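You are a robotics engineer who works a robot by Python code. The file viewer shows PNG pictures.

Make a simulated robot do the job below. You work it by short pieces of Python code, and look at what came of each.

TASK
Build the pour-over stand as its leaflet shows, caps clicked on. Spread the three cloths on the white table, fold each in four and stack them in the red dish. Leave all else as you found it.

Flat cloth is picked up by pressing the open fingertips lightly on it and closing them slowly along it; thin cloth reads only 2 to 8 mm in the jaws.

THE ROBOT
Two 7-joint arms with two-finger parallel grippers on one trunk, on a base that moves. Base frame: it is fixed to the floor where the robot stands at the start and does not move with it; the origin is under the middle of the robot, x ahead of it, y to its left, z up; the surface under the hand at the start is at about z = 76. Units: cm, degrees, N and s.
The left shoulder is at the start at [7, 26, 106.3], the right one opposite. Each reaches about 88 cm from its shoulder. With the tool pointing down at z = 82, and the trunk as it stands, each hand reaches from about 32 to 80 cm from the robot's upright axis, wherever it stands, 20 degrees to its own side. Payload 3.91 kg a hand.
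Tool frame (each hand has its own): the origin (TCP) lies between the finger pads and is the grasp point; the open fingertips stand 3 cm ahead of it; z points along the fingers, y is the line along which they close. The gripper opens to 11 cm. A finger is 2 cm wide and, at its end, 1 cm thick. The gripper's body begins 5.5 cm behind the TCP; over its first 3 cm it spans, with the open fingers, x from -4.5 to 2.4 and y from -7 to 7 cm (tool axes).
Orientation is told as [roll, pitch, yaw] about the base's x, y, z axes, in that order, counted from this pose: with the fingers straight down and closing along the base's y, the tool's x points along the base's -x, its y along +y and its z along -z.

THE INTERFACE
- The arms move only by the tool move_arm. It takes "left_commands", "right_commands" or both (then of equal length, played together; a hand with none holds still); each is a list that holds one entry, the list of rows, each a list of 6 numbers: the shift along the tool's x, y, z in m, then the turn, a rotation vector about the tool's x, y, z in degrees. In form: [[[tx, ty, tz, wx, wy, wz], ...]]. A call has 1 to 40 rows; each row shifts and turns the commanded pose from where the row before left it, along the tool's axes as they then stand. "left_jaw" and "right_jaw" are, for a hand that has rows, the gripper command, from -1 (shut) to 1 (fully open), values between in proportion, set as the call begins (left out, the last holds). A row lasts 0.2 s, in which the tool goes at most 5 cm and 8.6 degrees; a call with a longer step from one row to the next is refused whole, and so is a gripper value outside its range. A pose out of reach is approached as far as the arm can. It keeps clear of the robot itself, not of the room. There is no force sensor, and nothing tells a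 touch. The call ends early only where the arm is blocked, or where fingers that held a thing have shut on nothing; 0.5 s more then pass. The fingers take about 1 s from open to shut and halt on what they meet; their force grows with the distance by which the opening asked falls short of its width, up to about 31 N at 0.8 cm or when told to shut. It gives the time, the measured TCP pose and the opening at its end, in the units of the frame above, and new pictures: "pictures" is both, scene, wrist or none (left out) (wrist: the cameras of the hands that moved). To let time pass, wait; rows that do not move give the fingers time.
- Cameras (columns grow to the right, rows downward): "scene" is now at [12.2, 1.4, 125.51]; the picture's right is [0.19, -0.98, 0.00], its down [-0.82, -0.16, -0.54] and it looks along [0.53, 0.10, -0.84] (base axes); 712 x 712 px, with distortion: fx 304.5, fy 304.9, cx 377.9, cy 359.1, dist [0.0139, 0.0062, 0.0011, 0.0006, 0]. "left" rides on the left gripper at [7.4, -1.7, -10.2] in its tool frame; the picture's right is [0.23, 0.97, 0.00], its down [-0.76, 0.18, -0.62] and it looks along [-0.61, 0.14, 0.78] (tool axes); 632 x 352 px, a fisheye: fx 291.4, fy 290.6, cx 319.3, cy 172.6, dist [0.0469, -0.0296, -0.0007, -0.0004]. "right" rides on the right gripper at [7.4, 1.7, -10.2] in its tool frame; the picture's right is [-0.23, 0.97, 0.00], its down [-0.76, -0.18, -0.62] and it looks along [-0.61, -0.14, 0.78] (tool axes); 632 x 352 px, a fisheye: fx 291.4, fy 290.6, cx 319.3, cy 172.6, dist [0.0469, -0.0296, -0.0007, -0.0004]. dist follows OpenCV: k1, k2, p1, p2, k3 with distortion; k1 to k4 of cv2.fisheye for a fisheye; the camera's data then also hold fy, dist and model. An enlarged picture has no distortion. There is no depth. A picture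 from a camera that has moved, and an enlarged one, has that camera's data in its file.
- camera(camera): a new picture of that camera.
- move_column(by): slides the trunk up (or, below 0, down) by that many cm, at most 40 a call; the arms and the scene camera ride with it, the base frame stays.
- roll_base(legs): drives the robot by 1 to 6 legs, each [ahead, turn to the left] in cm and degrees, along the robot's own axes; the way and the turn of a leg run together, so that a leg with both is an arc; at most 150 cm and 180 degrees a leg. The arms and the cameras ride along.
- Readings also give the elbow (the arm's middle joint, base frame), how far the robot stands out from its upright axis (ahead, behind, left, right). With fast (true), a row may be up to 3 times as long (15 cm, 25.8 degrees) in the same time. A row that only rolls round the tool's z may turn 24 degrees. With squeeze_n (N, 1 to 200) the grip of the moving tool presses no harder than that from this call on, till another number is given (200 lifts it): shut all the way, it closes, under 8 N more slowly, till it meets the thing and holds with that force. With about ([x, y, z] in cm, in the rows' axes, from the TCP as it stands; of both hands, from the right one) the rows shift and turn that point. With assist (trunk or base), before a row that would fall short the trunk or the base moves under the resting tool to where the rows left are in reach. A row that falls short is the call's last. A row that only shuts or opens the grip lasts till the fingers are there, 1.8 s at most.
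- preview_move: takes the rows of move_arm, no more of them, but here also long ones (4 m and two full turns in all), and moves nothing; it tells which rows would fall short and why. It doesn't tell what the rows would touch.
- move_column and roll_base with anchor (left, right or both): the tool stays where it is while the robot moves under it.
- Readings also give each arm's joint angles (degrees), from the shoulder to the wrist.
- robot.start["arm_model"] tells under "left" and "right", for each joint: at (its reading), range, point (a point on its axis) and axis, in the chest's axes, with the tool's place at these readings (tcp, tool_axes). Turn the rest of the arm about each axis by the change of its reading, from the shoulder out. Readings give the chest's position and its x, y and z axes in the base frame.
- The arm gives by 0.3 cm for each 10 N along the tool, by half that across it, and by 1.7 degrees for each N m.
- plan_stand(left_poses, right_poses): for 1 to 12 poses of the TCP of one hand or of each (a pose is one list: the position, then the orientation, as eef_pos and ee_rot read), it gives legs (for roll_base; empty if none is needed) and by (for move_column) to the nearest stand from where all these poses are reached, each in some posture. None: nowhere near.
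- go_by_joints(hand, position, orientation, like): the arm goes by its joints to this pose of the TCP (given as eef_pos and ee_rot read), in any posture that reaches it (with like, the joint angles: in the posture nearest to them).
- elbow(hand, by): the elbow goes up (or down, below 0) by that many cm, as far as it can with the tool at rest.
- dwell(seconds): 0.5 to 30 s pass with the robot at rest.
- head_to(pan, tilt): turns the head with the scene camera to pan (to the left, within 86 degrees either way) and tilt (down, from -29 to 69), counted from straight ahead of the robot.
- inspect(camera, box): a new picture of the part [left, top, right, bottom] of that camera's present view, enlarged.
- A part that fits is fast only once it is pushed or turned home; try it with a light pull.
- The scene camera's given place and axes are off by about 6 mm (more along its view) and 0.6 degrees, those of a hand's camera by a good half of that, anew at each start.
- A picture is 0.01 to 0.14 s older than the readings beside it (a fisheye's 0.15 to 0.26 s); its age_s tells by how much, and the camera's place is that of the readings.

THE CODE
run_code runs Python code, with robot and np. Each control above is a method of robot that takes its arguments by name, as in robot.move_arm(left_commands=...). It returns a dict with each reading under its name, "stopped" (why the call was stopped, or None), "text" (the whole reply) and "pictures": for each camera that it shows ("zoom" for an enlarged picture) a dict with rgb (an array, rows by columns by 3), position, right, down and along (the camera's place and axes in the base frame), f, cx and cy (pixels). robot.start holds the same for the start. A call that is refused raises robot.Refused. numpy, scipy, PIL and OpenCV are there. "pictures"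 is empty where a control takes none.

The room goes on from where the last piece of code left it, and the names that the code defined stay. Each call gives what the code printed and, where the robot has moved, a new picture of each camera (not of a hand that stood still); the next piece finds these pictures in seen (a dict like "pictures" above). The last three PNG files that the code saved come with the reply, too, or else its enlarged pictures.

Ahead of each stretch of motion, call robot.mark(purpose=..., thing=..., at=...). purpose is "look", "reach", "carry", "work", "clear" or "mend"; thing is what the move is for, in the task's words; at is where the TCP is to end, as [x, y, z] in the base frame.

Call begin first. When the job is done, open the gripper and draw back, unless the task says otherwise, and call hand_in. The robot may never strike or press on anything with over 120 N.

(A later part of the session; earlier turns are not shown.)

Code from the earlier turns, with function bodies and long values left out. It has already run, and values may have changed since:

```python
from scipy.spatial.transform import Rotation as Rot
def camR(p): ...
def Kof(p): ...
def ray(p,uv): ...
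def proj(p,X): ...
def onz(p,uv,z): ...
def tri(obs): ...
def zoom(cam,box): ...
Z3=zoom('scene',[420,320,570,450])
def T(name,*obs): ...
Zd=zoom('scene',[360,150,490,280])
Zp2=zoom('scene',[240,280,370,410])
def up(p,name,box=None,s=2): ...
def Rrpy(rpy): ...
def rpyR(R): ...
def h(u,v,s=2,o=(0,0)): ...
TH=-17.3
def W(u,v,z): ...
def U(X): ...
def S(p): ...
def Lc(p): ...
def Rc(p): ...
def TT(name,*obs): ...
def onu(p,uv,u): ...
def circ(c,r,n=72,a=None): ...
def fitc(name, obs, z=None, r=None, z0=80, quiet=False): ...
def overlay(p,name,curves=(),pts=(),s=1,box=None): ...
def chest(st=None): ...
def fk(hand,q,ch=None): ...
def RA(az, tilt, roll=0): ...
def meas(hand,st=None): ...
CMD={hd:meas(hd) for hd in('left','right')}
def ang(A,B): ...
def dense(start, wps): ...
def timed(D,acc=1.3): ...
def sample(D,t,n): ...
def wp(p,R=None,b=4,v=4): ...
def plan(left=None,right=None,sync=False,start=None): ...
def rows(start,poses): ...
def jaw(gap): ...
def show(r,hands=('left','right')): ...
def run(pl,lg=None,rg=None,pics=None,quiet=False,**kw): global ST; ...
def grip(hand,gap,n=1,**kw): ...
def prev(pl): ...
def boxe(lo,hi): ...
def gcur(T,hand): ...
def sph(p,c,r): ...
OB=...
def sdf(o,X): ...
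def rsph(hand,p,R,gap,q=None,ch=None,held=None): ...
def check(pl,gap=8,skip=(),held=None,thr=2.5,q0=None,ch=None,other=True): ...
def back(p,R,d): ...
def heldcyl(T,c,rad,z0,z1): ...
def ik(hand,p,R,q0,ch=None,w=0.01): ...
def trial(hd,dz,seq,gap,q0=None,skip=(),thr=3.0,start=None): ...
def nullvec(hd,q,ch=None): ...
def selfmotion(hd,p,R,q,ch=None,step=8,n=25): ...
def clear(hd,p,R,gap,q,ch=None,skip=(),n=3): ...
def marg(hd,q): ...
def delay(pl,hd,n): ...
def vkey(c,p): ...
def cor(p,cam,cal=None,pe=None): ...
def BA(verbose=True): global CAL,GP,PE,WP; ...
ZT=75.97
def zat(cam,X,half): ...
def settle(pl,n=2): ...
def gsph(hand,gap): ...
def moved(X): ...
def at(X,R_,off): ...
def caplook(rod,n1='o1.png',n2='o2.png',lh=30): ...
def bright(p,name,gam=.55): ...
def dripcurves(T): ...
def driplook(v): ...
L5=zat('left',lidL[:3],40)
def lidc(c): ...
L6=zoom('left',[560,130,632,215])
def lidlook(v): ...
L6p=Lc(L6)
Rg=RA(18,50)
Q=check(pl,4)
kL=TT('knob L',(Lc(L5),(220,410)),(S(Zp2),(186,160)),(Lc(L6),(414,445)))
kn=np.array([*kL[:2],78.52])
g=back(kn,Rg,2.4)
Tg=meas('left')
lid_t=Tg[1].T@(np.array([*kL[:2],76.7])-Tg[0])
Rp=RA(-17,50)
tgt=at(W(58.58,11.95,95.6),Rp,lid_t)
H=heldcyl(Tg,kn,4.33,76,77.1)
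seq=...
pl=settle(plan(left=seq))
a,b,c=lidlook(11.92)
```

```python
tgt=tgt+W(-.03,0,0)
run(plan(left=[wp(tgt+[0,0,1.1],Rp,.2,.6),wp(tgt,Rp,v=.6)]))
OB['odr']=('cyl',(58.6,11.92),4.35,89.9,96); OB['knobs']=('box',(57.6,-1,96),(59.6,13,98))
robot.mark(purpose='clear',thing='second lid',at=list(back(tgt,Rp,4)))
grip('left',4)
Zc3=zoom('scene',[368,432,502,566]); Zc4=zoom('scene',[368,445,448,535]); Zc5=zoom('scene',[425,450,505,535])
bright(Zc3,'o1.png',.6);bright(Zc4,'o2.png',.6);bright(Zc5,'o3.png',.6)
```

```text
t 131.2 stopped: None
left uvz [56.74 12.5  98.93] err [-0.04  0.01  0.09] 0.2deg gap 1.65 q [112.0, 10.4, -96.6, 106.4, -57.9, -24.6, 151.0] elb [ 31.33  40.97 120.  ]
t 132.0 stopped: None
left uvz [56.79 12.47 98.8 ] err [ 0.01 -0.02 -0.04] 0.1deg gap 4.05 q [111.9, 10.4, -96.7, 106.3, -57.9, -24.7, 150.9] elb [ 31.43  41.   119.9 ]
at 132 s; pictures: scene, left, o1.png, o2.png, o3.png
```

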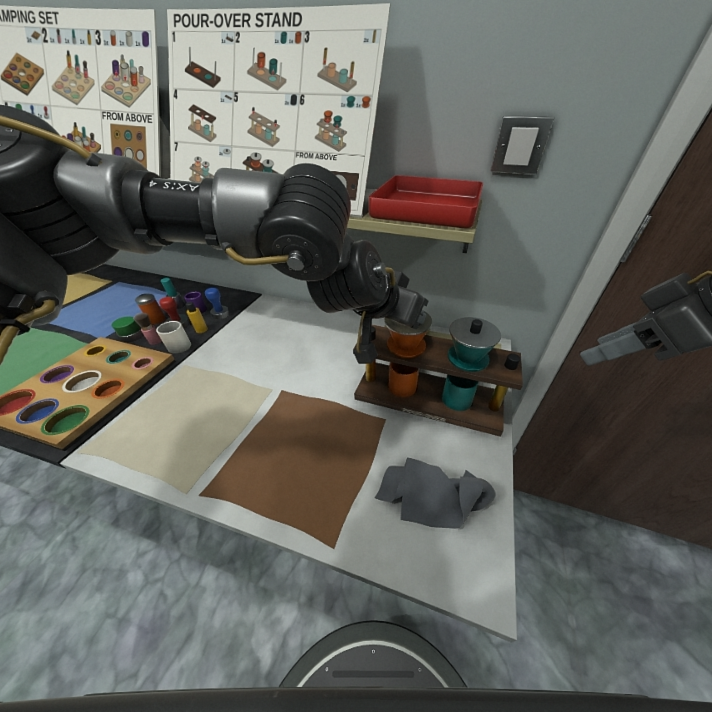

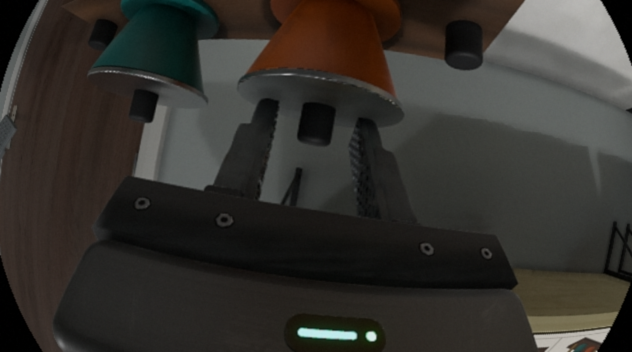

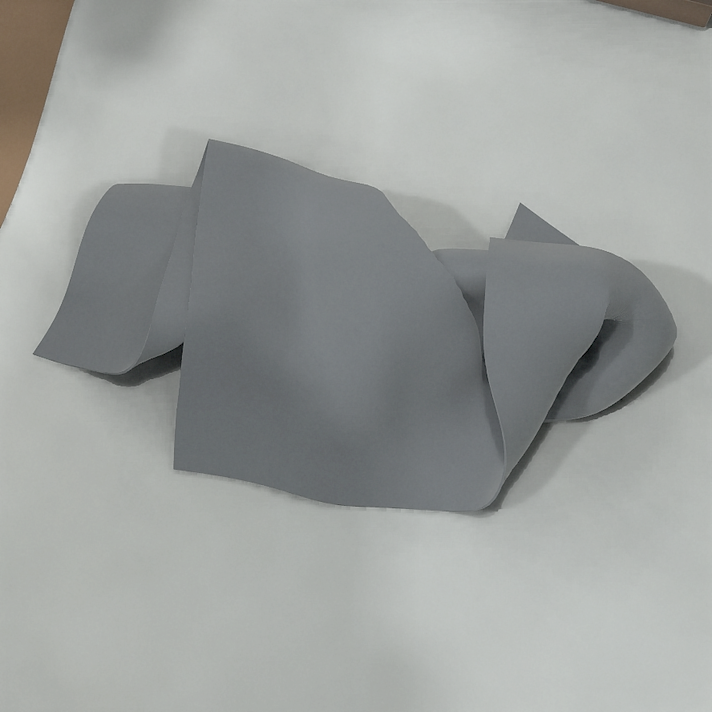

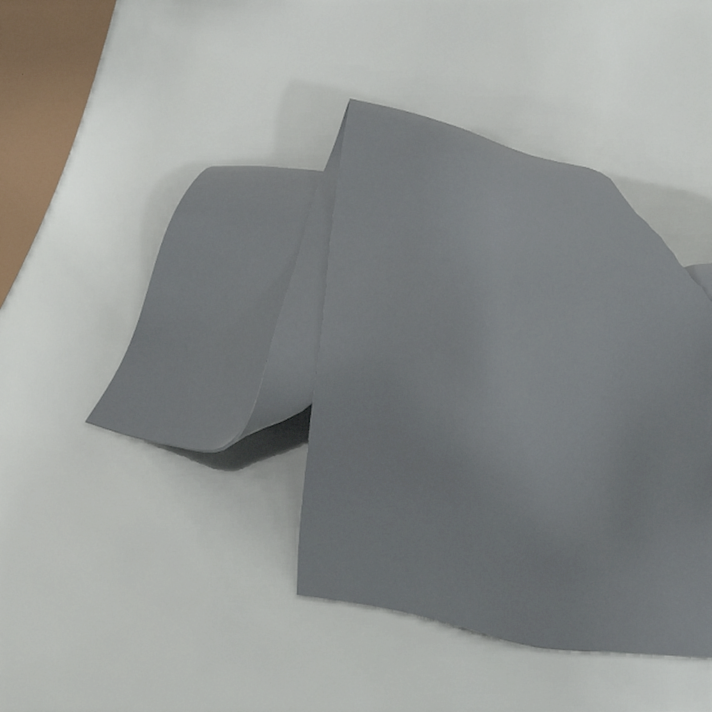

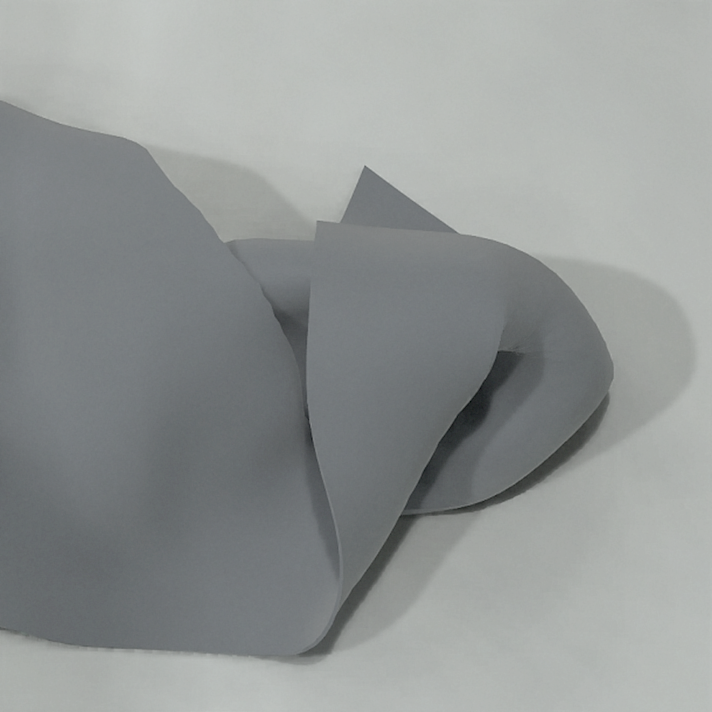

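```python
pl=plan(left=[wp(back(tgt,Rp,4)+[0,0,1.5],Rp,2,3),wp(W(42,24,102),RA(-5,25))])
check(pl,4); print(prev(pl))
robot.mark(purpose='clear',thing='pour-over stand',at=list(pl['left'][-1][0]))
run(settle(pl))
M1=zoom('scene',[345,295,535,445]); M2=zoom('left',[60,0,400,120])
robot.mark(purpose='look',thing='floor beside the robot',at=list(CMD['left'][0]))
r=robot.head_to(pan=85,tilt=58); ST=r
Pf=r['pictures']['scene']
overlay(S(Pf),'o1.png',[circ(W(-6,26,0),28),circ(W(0,0,0),28)])
up(M1,'o2.png',s=1); up(M2,'o3.png',s=1)
```

```text
left 8 rows; q end [121.  24. -86. 123. -82.   9. 170.] ikerr 0.30 elb [ 24.37  47.81 125.09] j5 [ 29.98  25.08 125.79]
  arms apart (23.0, 0, 'body', 'finger')
  close: l finger-knobs -0.0@0, l finger-odr 1.2@0
every row is in reach
t 134.3 stopped: None
left uvz [ 42.05  24.   101.96] err [ 0.05 -0.   -0.04] 0.3deg gap 4.05 q [130.3, 23.3, -99.0, 124.6, -70.0, 9.4, 172.2] elb [ 21.9   46.73 129.1 ]
at 136 s; pictures: scene, left, o1.png, o2.png, o3.png
```

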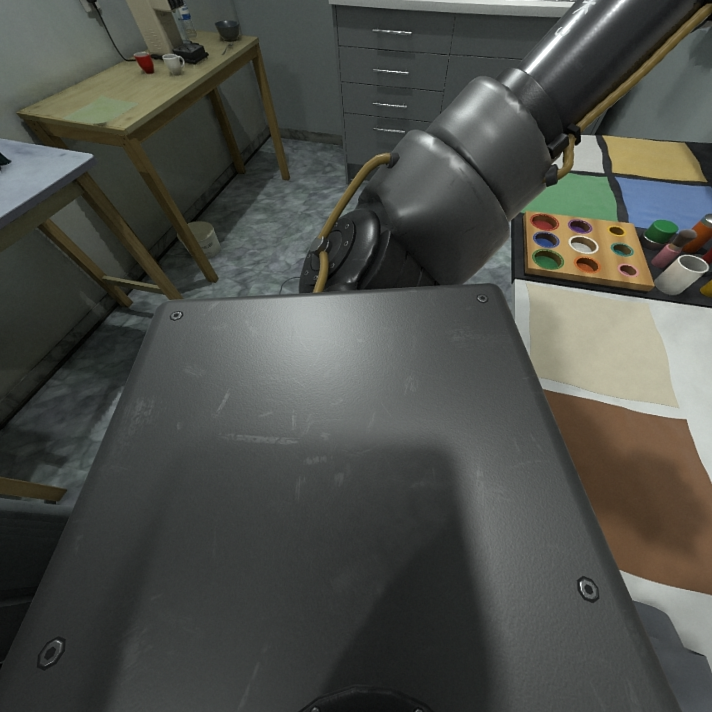

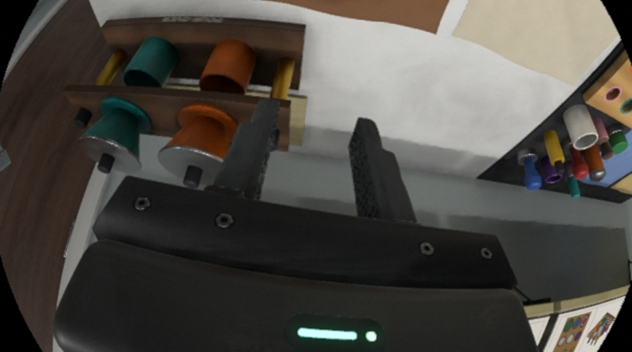

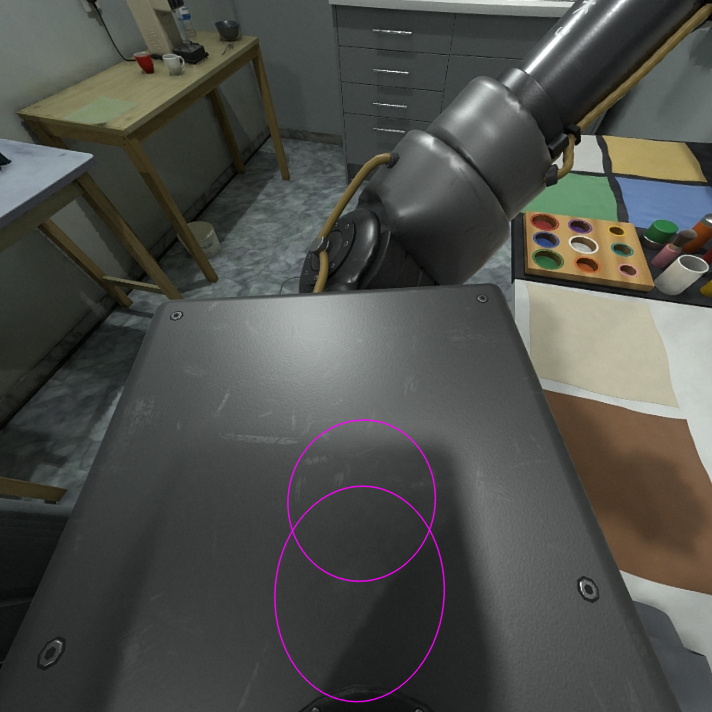

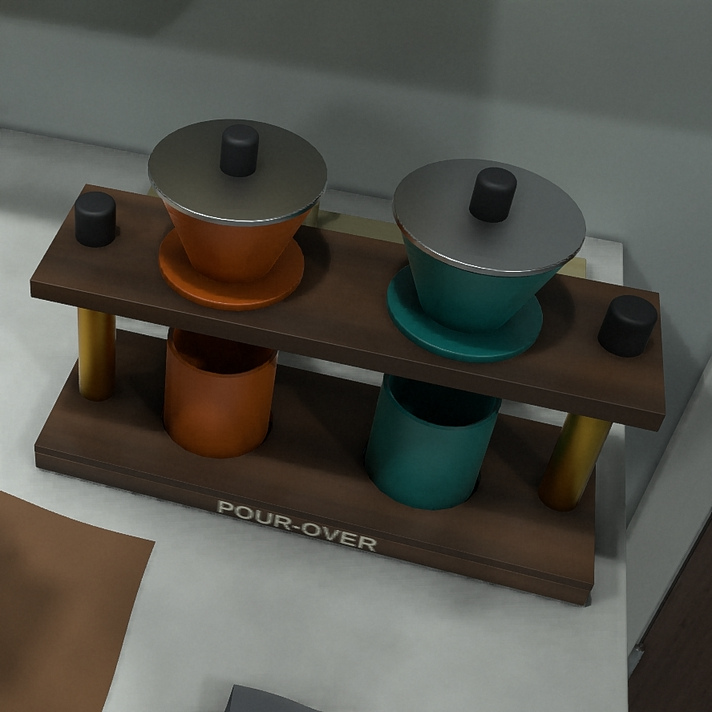

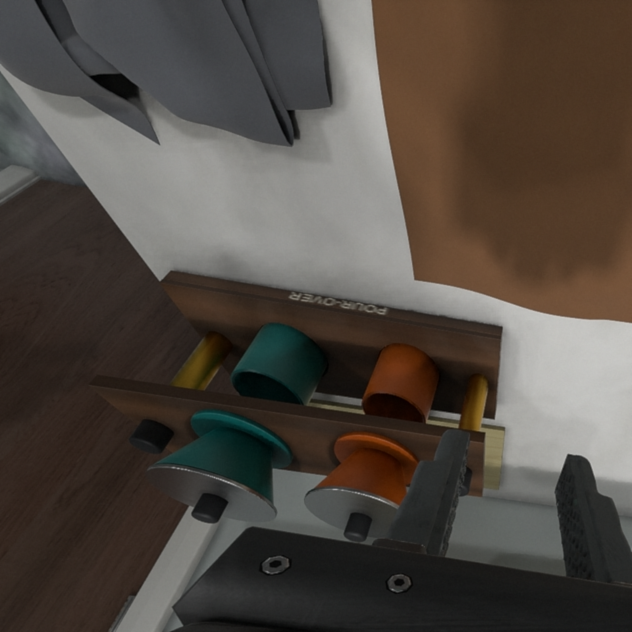

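```python
for n,uv,z in [('blue table',(93,155),76),('blue leg',(182,298),0),('beam',(65,492),76),('beam low',(65,492),20),('wood leg',(214,280),0)]: print(n,U(onz(S(Pf),uv,z)))
for n,a_,b_ in [('dish NL rim',(52,258),(96,319)),('dish NR rim',(637,314),(604,402)),('dish FR rim',(671,182),(614,279)),('dish FL rim',(197,143),(208,226))]:
    TT(n,(S(Zd),a_),(S(Z3),b_))
for n,uv,z in [('A',(174,469),76.2),('B',(490,238),79),('C',(33,354),76.2),('D',(521,203),76.1),('bend',(480,510),76.5)]: print(n,U(onz(S(Zc3),uv,z)))
TT('peak',(S(Zc3),(210,140)),(Lc(M2),(291,146)))
def chat(u,v,hd,z): return (W(u,v,z),Rot.from_euler('z',hd+TH,degrees=True).as_matrix())
qn={'left':[110,25,-110,100,-60,20,60],'right':[110,25,-110,100,-60,20,60]}
def best(hd,p,R,ch):
    q,e=ik(hd,p,R,qn[hd],ch)
    if e>.1:
        q,e=ik(hd,p,R,[90,30,-80,110,-50,0,40],ch)
    return '%s%s'%('' if e<.1 else 'X%.0f/'%e,int(max(marg(hd,x) for x in selfmotion(hd,p,R,q,ch,step=10,n=8))) if e<.1 else '')
tests=[('right',(27,-11,79),90,0),('left',(27,12,79),-90,0),('right',(48,-11,104),90,0),('left',(48,13,104),-90,0),('left',(38,9,79),-90,0),('right',(38,45,79),90,0),('left',(38,61,79),-90,0),('right',(50,45,79),90,0),('right',(27,18,79),90,0),('left',(27,34,79),-90,0),('left',(27,61,79),-90,0)]
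for st_ in [(-5,26,0,106.3),(-5,26,0,116),(-5,26,0,124),(-8,26,0,116)]:
    ch=chat(*st_); print(st_,[best(hd,W(*p),RA(az,t),ch) for hd,p,az,t in tests],'dish',[best('right',W(*p),RA(10,t,-90),ch) for p,t in [((82,13.6,128),55),((80,13.6,128),45),((71,13.6,115),45),((71,13.6,115),25)]])
```

```text
blue table [-107.19   92.5    76.  ]
blue leg [-126.68   99.54    0.  ]
beam [-42.98   5.45  76.  ]
beam low [-95.4    2.76  20.  ]
wood leg [-116.66  116.24    0.  ]
dish NL rim [ 68.26  22.55 113.23] [0. 0.]
dish NR rim [ 68.95   4.21 113.06] [0.02 0.02]
dish FR rim [ 86.28   4.17 113.1 ] [0.03 0.03]
dish FL rim [ 85.25  22.27 113.35] [0.01 0.01]
A [32.03  5.45 76.2 ]
B [40.71 -2.48 79.  ]
C [34.01 10.56 76.2 ]
D [43.98 -3.71 76.1 ]
bend [33.54 -3.42 76.5 ]
peak [42.15  6.85 77.65] [0.02 0.02]
(-5, 26, 0, 106.3) ['X1/', 'X2/', '7', 'X3/', 'X3/', 'X4/', '17', 'X6/', '7', '7', 'X2/'] dish ['X7/', 'X9/', '25', 'X3/']
(-5, 26, 0, 116) ['8', 'X2/', '11', 'X2/', 'X3/', 'X4/', '21', 'X7/', '15', '15', '7'] dish ['X2/', 'X4/', '30', '13']
(-5, 26, 0, 124) ['19', 'X1/', '16', 'X1/', 'X3/', 'X4/', '26', 'X7/', '20', '20', '18'] dish ['16', 'X1/', '32', '22']
(-8, 26, 0, 116) ['13', 'X1/', '10', 'X3/', 'X3/', 'X5/', '21', 'X8/', '20', '20', '12'] dish ['X5/', 'X7/', '30', 'X1/']
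at 136 s; pictures: none, as the robot has not moved
```

```python
def best(hd,p,R,ch):
    eb=99
    for q0 in([110,25,-110,100,-60,20,60],[90,30,-80,110,-50,0,40],[90,0,-120,50,-30,50,50]):
        q,e=ik(hd,p,R,q0,ch); eb=min(eb,e)
        if e<.1: return int(max(marg(hd,x) for x in selfmotion(hd,p,R,q,ch,step=10,n=8)))
    return 'X%.1f'%eb
tg=[('right',(26.5,-11,79),90,0),('left',(26.5,12,79),-90,0),('right',(49,-11,105),90,0),('left',(49,13,105),-90,0),('left',(33,5,79),-90,0),('right',(40,-3,80),90,0),('left',(38,9,79),-90,0),('right',(38,-7,79),90,0)]
for st_ in [(0,0,0,116),(0,0,0,124),(0,0,0,130),(-6,-1,0,116),(-6,-1,0,124)]:
    ch=chat(*st_); print('grey',st_,[best(hd,W(*p),RA(az,t),ch) for hd,p,az,t in tg])
tb=[('right',(38,18,79),90,0),('left',(38,34,79),-90,0),('right',(46,26,79),180,0),('left',(30,26,79),0,0),('right',(48,18,92),90,0),('left',(48,34,92),-90,0),('right',(28,18,79),90,0),('left',(28,34,79),-90,0)]
for st_ in [(0,0,30,116),(0,0,30,124),(-6,-1,30,116),(-6,-1,30,124)]:
    ch=chat(*st_); print('brown',st_,[best(hd,W(*p),RA(az,t),ch) for hd,p,az,t in tb])
te=[('right',(38,45,79),90,0),('left',(38,61,79),-90,0),('right',(46,53,79),180,0),('left',(30,53,79),0,0),('right',(46,45,92),90,0),('left',(46,61,92),-90,0)]
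for st_ in [(0,0,54,106),(0,0,54,116),(0,0,62,116),(3,9,52,116),(3,9,52,124),(-2,20,40,120)]:
    ch=chat(*st_); print('beige',st_,[best(hd,W(*p),RA(az,t),ch) for hd,p,az,t in te])
for st_ in [(0,0,0,124),(0,0,17,116),(0,0,30,116),(0,0,30,124),(-6,-1,30,124),(3,9,30,120),(3,9,52,120)]:
    ch=chat(*st_); print('dish',st_,[best('right',W(*p),RA(az,t,-90),ch) for p,az,t in [((82,13.6,128),20,45),((80,13.6,128),20,25),((71,13.6,115),20,45),((71,13.6,115),20,25),((77,20,128),70,30),((77,7,115),70,40)]])
```

```text
grey (0, 0, 0, 116) [4, 2, 23, 22, 19, 21, 23, 24]
grey (0, 0, 0, 124) [15, 14, 25, 24, 20, 22, 23, 22]
grey (0, 0, 0, 130) [17, 17, 22, 22, 21, 21, 22, 22]
grey (-6, -1, 0, 116) [14, 11, 20, 20, 24, 21, 23, 24]
grey (-6, -1, 0, 124) [21, 21, 22, 21, 22, 21, 25, 24]
brown (0, 0, 30, 116) [23, 25, 17, 6, 24, 21, 13, 23]
brown (0, 0, 30, 124) [22, 24, 17, 15, 22, 21, 14, 22]
brown (-6, -1, 30, 116) [23, 23, 17, 15, 23, 11, 18, 24]
brown (-6, -1, 30, 124) [23, 25, 14, 22, 21, 10, 19, 24]
beige (0, 0, 54, 106) [20, 'X3.0', 'X1.3', 21, 16, 'X9.8']
beige (0, 0, 54, 116) [19, 'X3.7', 'X2.5', 21, 19, 'X8.2']
beige (0, 0, 62, 116) [22, 'X6.8', 12, 5, 19, 'X11.1']
beige (3, 9, 52, 116) [23, 14, 20, 22, 21, 'X1.8']
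beige (3, 9, 52, 124) [24, 8, 16, 24, 23, 'X2.1']
beige (-2, 20, 40, 120) [24, 21, 21, 23, 23, 8]
dish (0, 0, 0, 124) ['X5.9', 'X9.7', 8, 'X3.7', 'X8.9', 'X0.4']
dish (0, 0, 17, 116) ['X1.9', 'X8.8', 27, 17, 'X5.7', 33]
dish (0, 0, 30, 116) [19, 'X3.8', 20, 16, 'X2.1', 30]
dish (0, 0, 30, 124) [23, 'X0.6', 23, 20, 8, 35]
dish (-6, -1, 30, 124) [15, 'X4.9', 25, 18, 'X3.7', 32]
dish (3, 9, 30, 120) [21, 11, 18, 18, 20, 31]
dish (3, 9, 52, 120) [4, 'X0.6', 1, 2, 7, 1]
at 136 s; pictures: none, as the robot has not moved
```

```python
def resync(r):
    global ST
    ST=r
    for hd in CMD: CMD[hd]=meas(hd)
    c,Rc_=chest(); print('stopped',r['stopped'],'chest',U(c),'heading %.1f'%(np.degrees(np.arctan2(Rc_[1,0],Rc_[0,0]))-TH)); show(r)
robot.mark(purpose='reach',thing='grey cloth',at=list(W(33,5,79)))
resync(robot.head_to(pan=0,tilt=47))
resync(robot.move_column(by=17))
r=robot.roll_base(legs=[[0,-17.3]]); resync(r)
P3=robot.camera(camera='scene')['pictures']['scene']
def rect(u0,u1,v0,v1,z): return np.array([W(u0,v0,z),W(u1,v0,z),W(u1,v1,z),W(u0,v1,z)])
def subd(C,n=10): return np.vstack([np.linspace(a,b,n,endpoint=False) for a,b in zip(C,np.roll(C,-1,0))])
overlay(S(P3),'o1.png',[subd(rect(23.2,86.6,-11.9,66.5,ZT)),circ(W(58.6,11.92,95.95),4.33),circ(W(58.6,0,95.95),4.33),subd(rect(67.5,86.5,3.9,22.8,113.2))],[WP['brFR'],WP['brFL'],WP['baseNR']],s=2,box=[0,60,712,712])
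```

```text
stopped None chest [  0.02  -0.   106.23] heading 17.3
t 138.2 stopped: None
left uvz [ 42.02  24.06 101.97] err [0. 0. 0.] 0.0deg gap 4.05 q [130.3, 23.4, -99.0, 124.6, -70.1, 9.4, 172.1] elb [ 21.87  46.82 129.1 ]
right uvz [ 52.89 -17.49 102.04] err [0. 0. 0.] 0.0deg gap 4.2 q [141.6, 66.0, -113.0, 130.8, -65.6, 15.4, 123.6] elb [ 35.9  -51.03 119.6 ]
stopped None chest [  0.06  -0.01 123.28] heading 17.3
t 140.9 stopped: None
left uvz [ 42.05  24.   118.92] err [0. 0. 0.] 0.0deg gap 4.05 q [130.2, 23.3, -99.1, 124.7, -70.1, 9.3, 172.2] elb [ 21.87  46.82 146.1 ]
right uvz [ 52.94 -17.55 118.97] err [0. 0. 0.] 0.0deg gap 4.2 q [142.7, 65.9, -114.7, 130.8, -64.8, 15.3, 123.5] elb [ 35.71 -51.09 136.8 ]
stopped None chest [  0.04   0.02 123.28] heading -0.2
t 143.0 stopped: None
left uvz [ 47.31  10.38 118.94] err [0. 0. 0.] 0.0deg gap 4.05 q [130.1, 23.4, -99.0, 124.7, -70.1, 9.3, 172.2] elb [ 34.95  38.12 146.1 ]
right uvz [ 45.23 -32.54 119.07] err [0. 0. 0.] 0.0deg gap 4.2 q [142.7, 65.9, -114.5, 130.8, -64.9, 15.4, 123.6] elb [ 18.81 -59.39 136.9 ]
at 143 s; pictures: scene, right, left, o1.png
```

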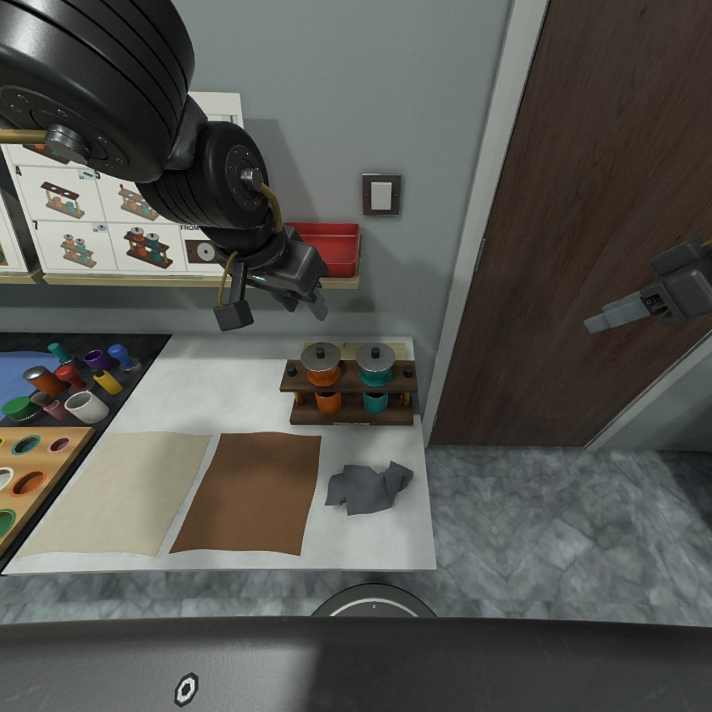

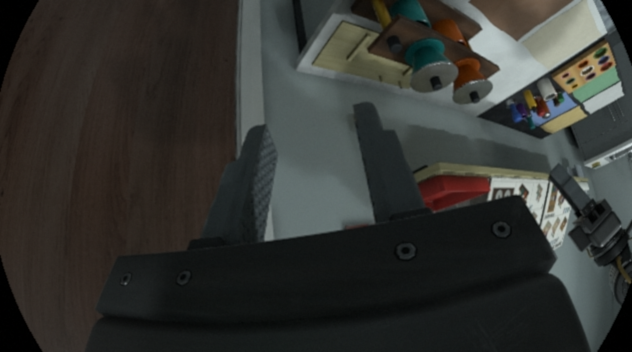

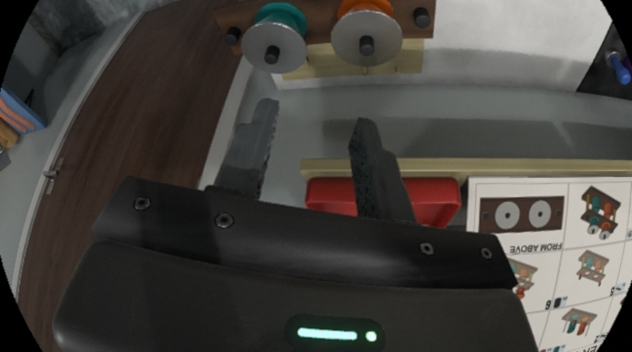

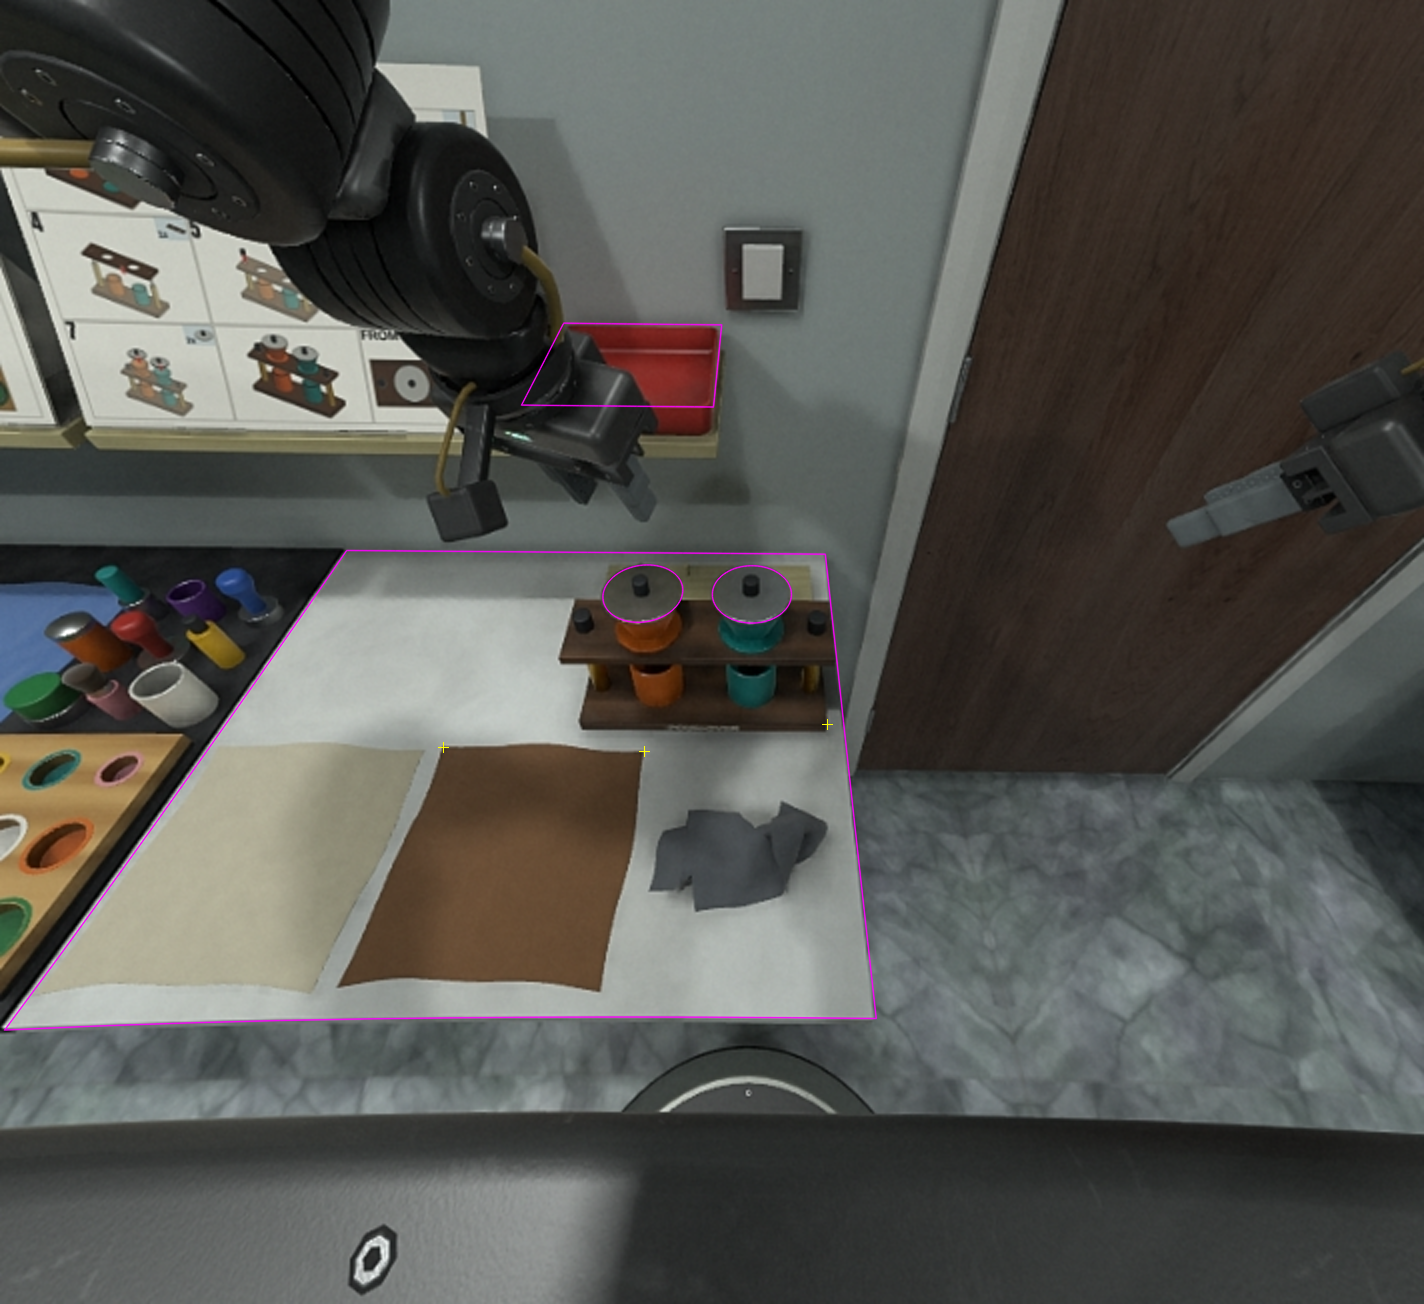

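```python
Zg0=zoom('scene',[315,440,425,540])
OB['grey']=('box',(32,-9,ZT),(44,11,79.5))
pL=W(33.3,8,88); pR=W(40.5,-6,90)
pl=settle(plan(left=[wp(W(38,13,104),RA(-60,14),8,4.5),wp(pL,RA(-90,8),v=4.5)],right=[wp(W(42,-18,106),RA(110,12),8,4.5),wp(pR,RA(175,0),v=4.5)],sync=True))
check(pl,5); print(prev(pl))
```

```text
left 23 rows; q end [  83.   14. -104.  131.  -76.  -19.  115.] ikerr 0.01 elb [ 44.14  32.12 117.73] j5 [ 35.59  10.6  114.22]
right 23 rows; q end [ 104.    1. -124.  116.  -54.   -1.   24.] ikerr 0.01 elb [ 44.17 -24.49 130.6 ] j5 [ 40.65  -5.94 116.76]
  arms apart (6.4, 22, 'back', 'body')
  close: 
every row is in reach
at 143 s; pictures: scene, 317_zoom.png
```

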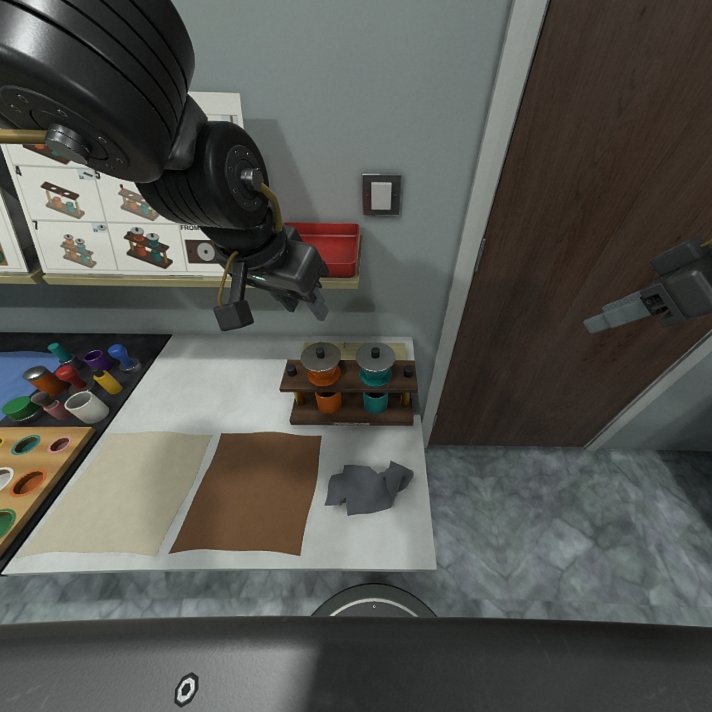

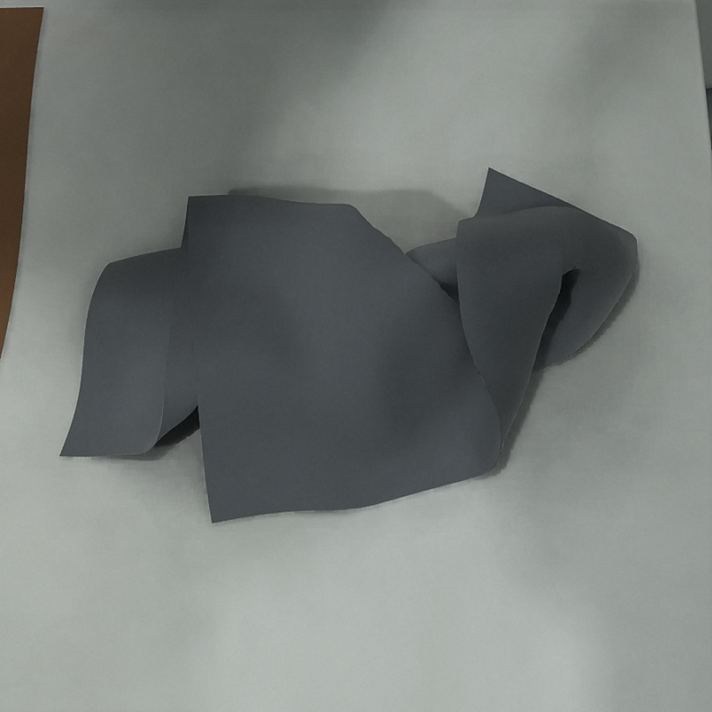

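```python
robot.mark(purpose='reach',thing='two corners of the grey cloth',at=list(W(33.3,4.2,79)))
run(pl,lg=5,rg=5)
N1=zoom('left',[180,0,500,200]); N2=zoom('right',[150,0,450,200]); N3=zat('left',W(40.7,-2.5,78.5),60)
bright(N1,'o1.png',.65);bright(N2,'o2.png',.65);bright(N3,'o3.png',.65)
```

```text
t 147.7 stopped: None
left uvz [33.31  7.97 87.96] err [ 0.01 -0.03 -0.04] 0.3deg gap 5.04 q [89.8, 11.5, -113.9, 131.2, -64.0, -19.5, 114.8] elb [ 44.7   30.68 122.1 ]
right uvz [40.53 -6.03 89.97] err [ 0.03 -0.03 -0.03] 0.0deg gap 4.98 q [103.2, 1.7, -124.0, 115.4, -54.3, -1.4, 24.1] elb [ 44.23 -24.66 130.4 ]
at 148 s; pictures: scene, right, left, o1.png, o2.png, o3.png
```

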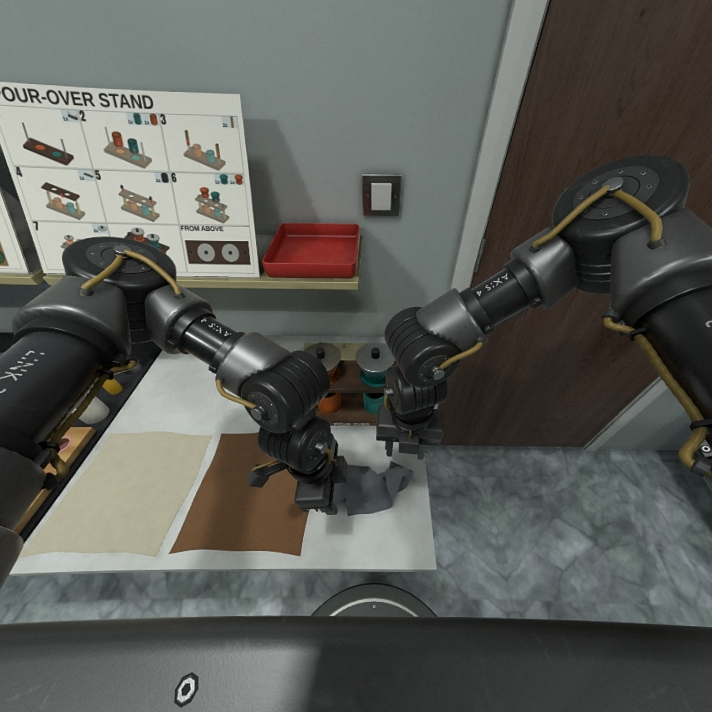

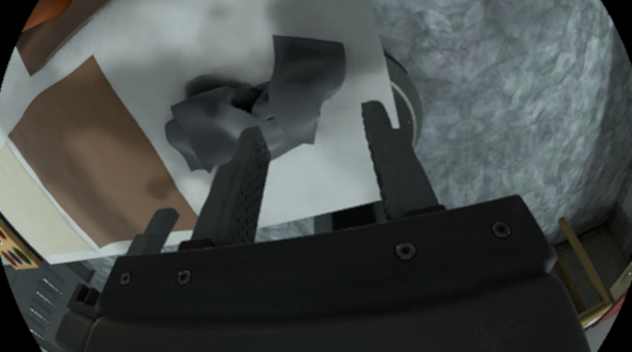

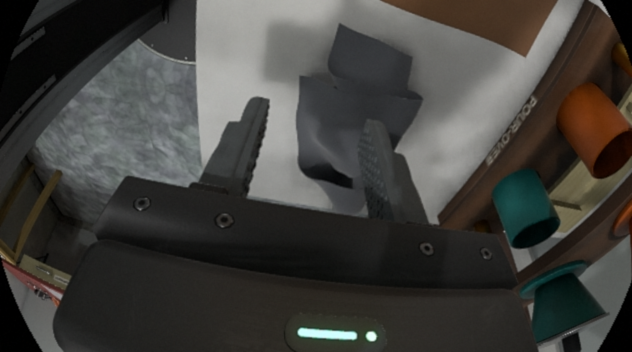

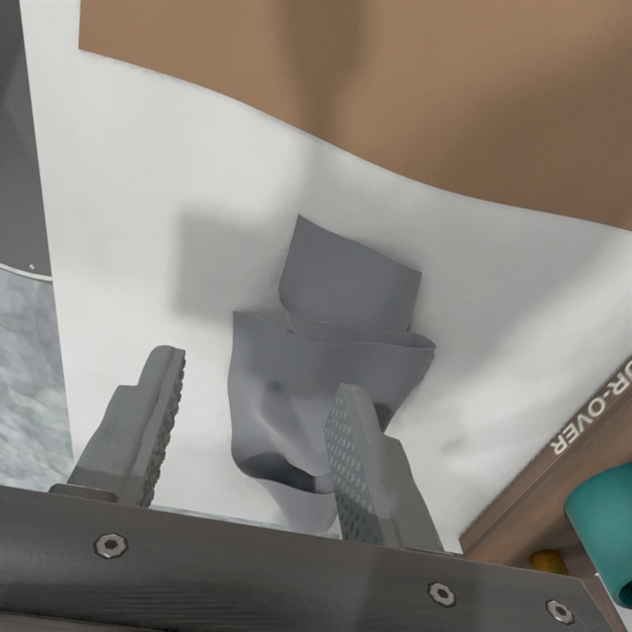

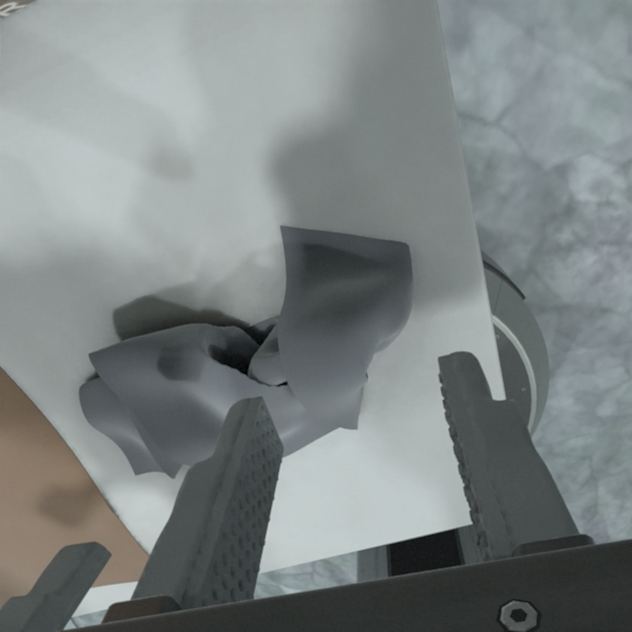

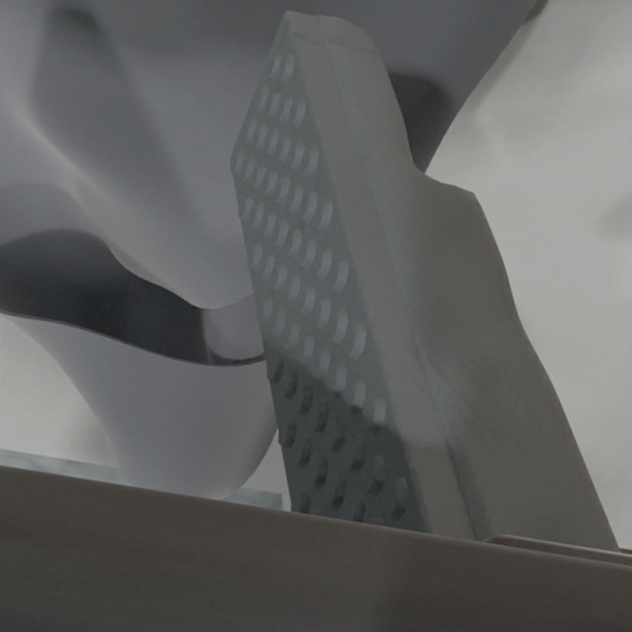

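```python
N4=zoom('right',[240,20,370,160]); N5=zoom('left',[280,10,430,130]); N6=zoom('scene',[360,445,430,515])
bright(N4,'o1.png',.6);bright(N5,'o2.png',.6);bright(N6,'o3.png',.6)
TT('D',(Rc(N2),(281,226)),(S(Zg0),(489,168)),(S(Zc3),(521,203)))
TT('A',(Lc(N1),(233,311)),(S(Zg0),(212,522)),(S(Zc3),(174,469)))
TT('C',(Lc(N1),(299,214)),(S(Zg0),(60,456)),(Rc(N2),(135,474)))
TT('peak',(Lc(N1),(435,348)),(S(Zg0),(189,197)),(Rc(N2),(89,354)))
TT('E fold',(Rc(N2),(410,246)),(S(Zg0),(636,237)))
TT('C fold',(Lc(N1),(421,272)),(S(Zg0),(107,264)))
TT('bend',(Rc(N2),(357,428)),(S(Zg0),(496,468)))
```

```text
D [43.97 -3.69 76.08] [0.03 0.03 0.03]
A [32.08  5.45 76.08] [0.05 0.04 0.01]
C [34.14 10.55 75.94] [0.08 0.09 0.06]
peak [42.05  6.82 77.82] [0.06 0.05 0.06]
E fold [41.42 -8.79 76.1 ] [0.01 0.01]
C fold [40.1   9.62 76.71] [0.01 0.01]
bend [33.51 -3.59 76.81] [0.04 0.04]
at 148 s; pictures: o1.png, o2.png, o3.png
```

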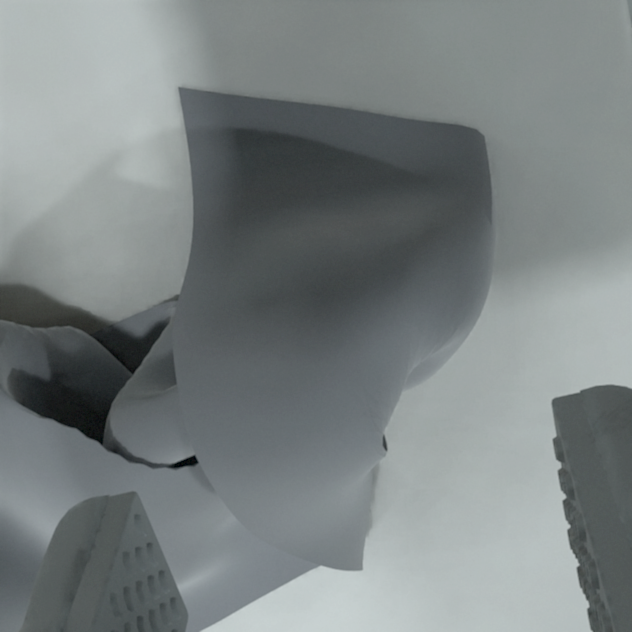

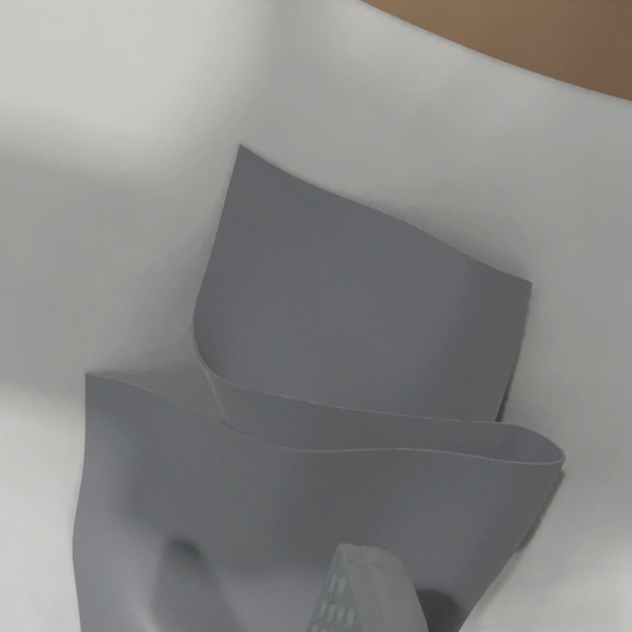

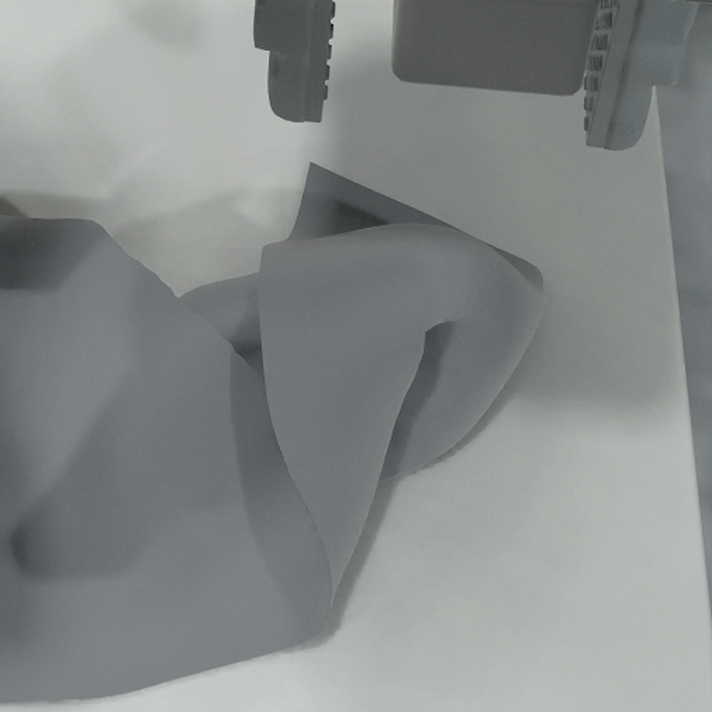

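```python
A=np.array([32.08,5.45]); eAC=np.array([.995,.1]); eAD=np.array([.1,-.995])
cA=A+1.25*eAC+2.15*eAD; RAa=RA(185.7,0)
pl=plan(right=[wp(W(*cA,83.5),RAa,2.5,3.5),wp(W(*cA,80),RAa,.5,2),wp(W(*cA,78.95),RAa,v=.6)],left=[wp(W(36,16.5,87),RA(-90,5),v=4)])
pl=settle(delay(pl,'right',1)); check(pl,3.2,skip=('grey',)); print(prev(pl))
```

```text
left 12 rows; q end [  91.   25. -117.  131.  -63.  -18.  101.] ikerr 0.00 elb [ 42.54  39.55 122.32] j5 [ 38.35  18.34 113.31]
right 12 rows; q end [  88.  -17. -129.  102.  -52.  -10.   21.] ikerr 0.00 elb [ 42.34 -12.7  120.08] j5 [ 34.71   4.03 105.6 ]
  arms apart (3.8, 6, 'back', 'body')
  close: r finger-table 0.0@9
every row is in reach
at 148 s; pictures: scene
```

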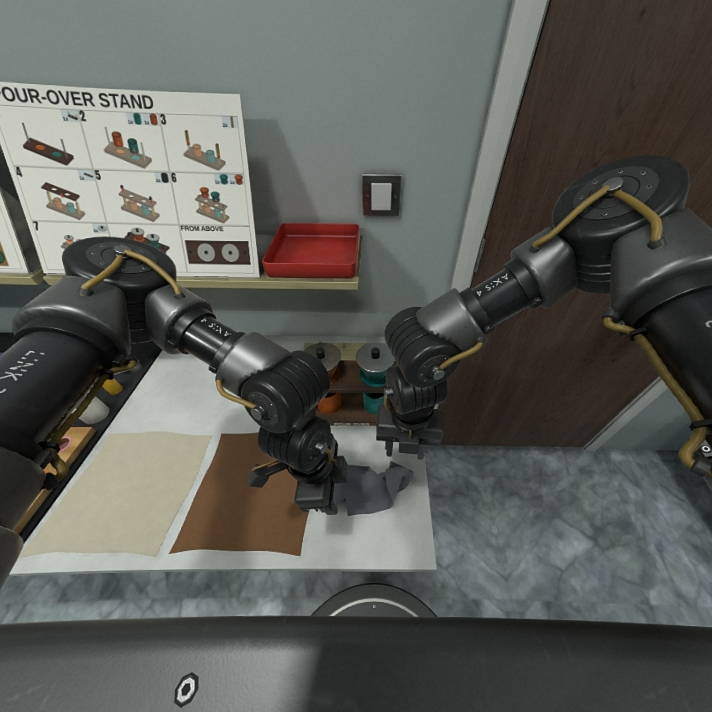

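```python
robot.mark(purpose='reach',thing='corner of the grey cloth',at=list(W(*cA,78.95)))
run(pl,rg=3.2,lg=3.2)
def look3(X,hs=30,hl=50,hr=60,g=.65):
    a=zat('scene',X,hs); b=zat('left',X,hl); c=zat('right',X,hr)
    bright(a,'o1.png',g);bright(b,'o2.png',g);bright(c,'o3.png',g); return a,b,c
a,b,c=look3(W(*cA,76.5))
```

```text
t 150.3 stopped: None
left uvz [35.95 16.53 86.99] err [-0.05  0.03 -0.01] 0.4deg gap 3.15 q [90.2, 25.7, -116.5, 131.2, -64.0, -18.1, 100.7] elb [ 42.38  39.8  122.  ]
right uvz [33.51  3.42 79.13] err [-0.03 -0.02  0.18] 0.3deg gap 3.18 q [81.0, -12.3, -119.4, 101.1, -64.6, -13.6, 16.5] elb [ 42.74 -15.49 116.1 ]
at 150 s; pictures: scene, right, left, o1.png, o2.png, o3.png
```

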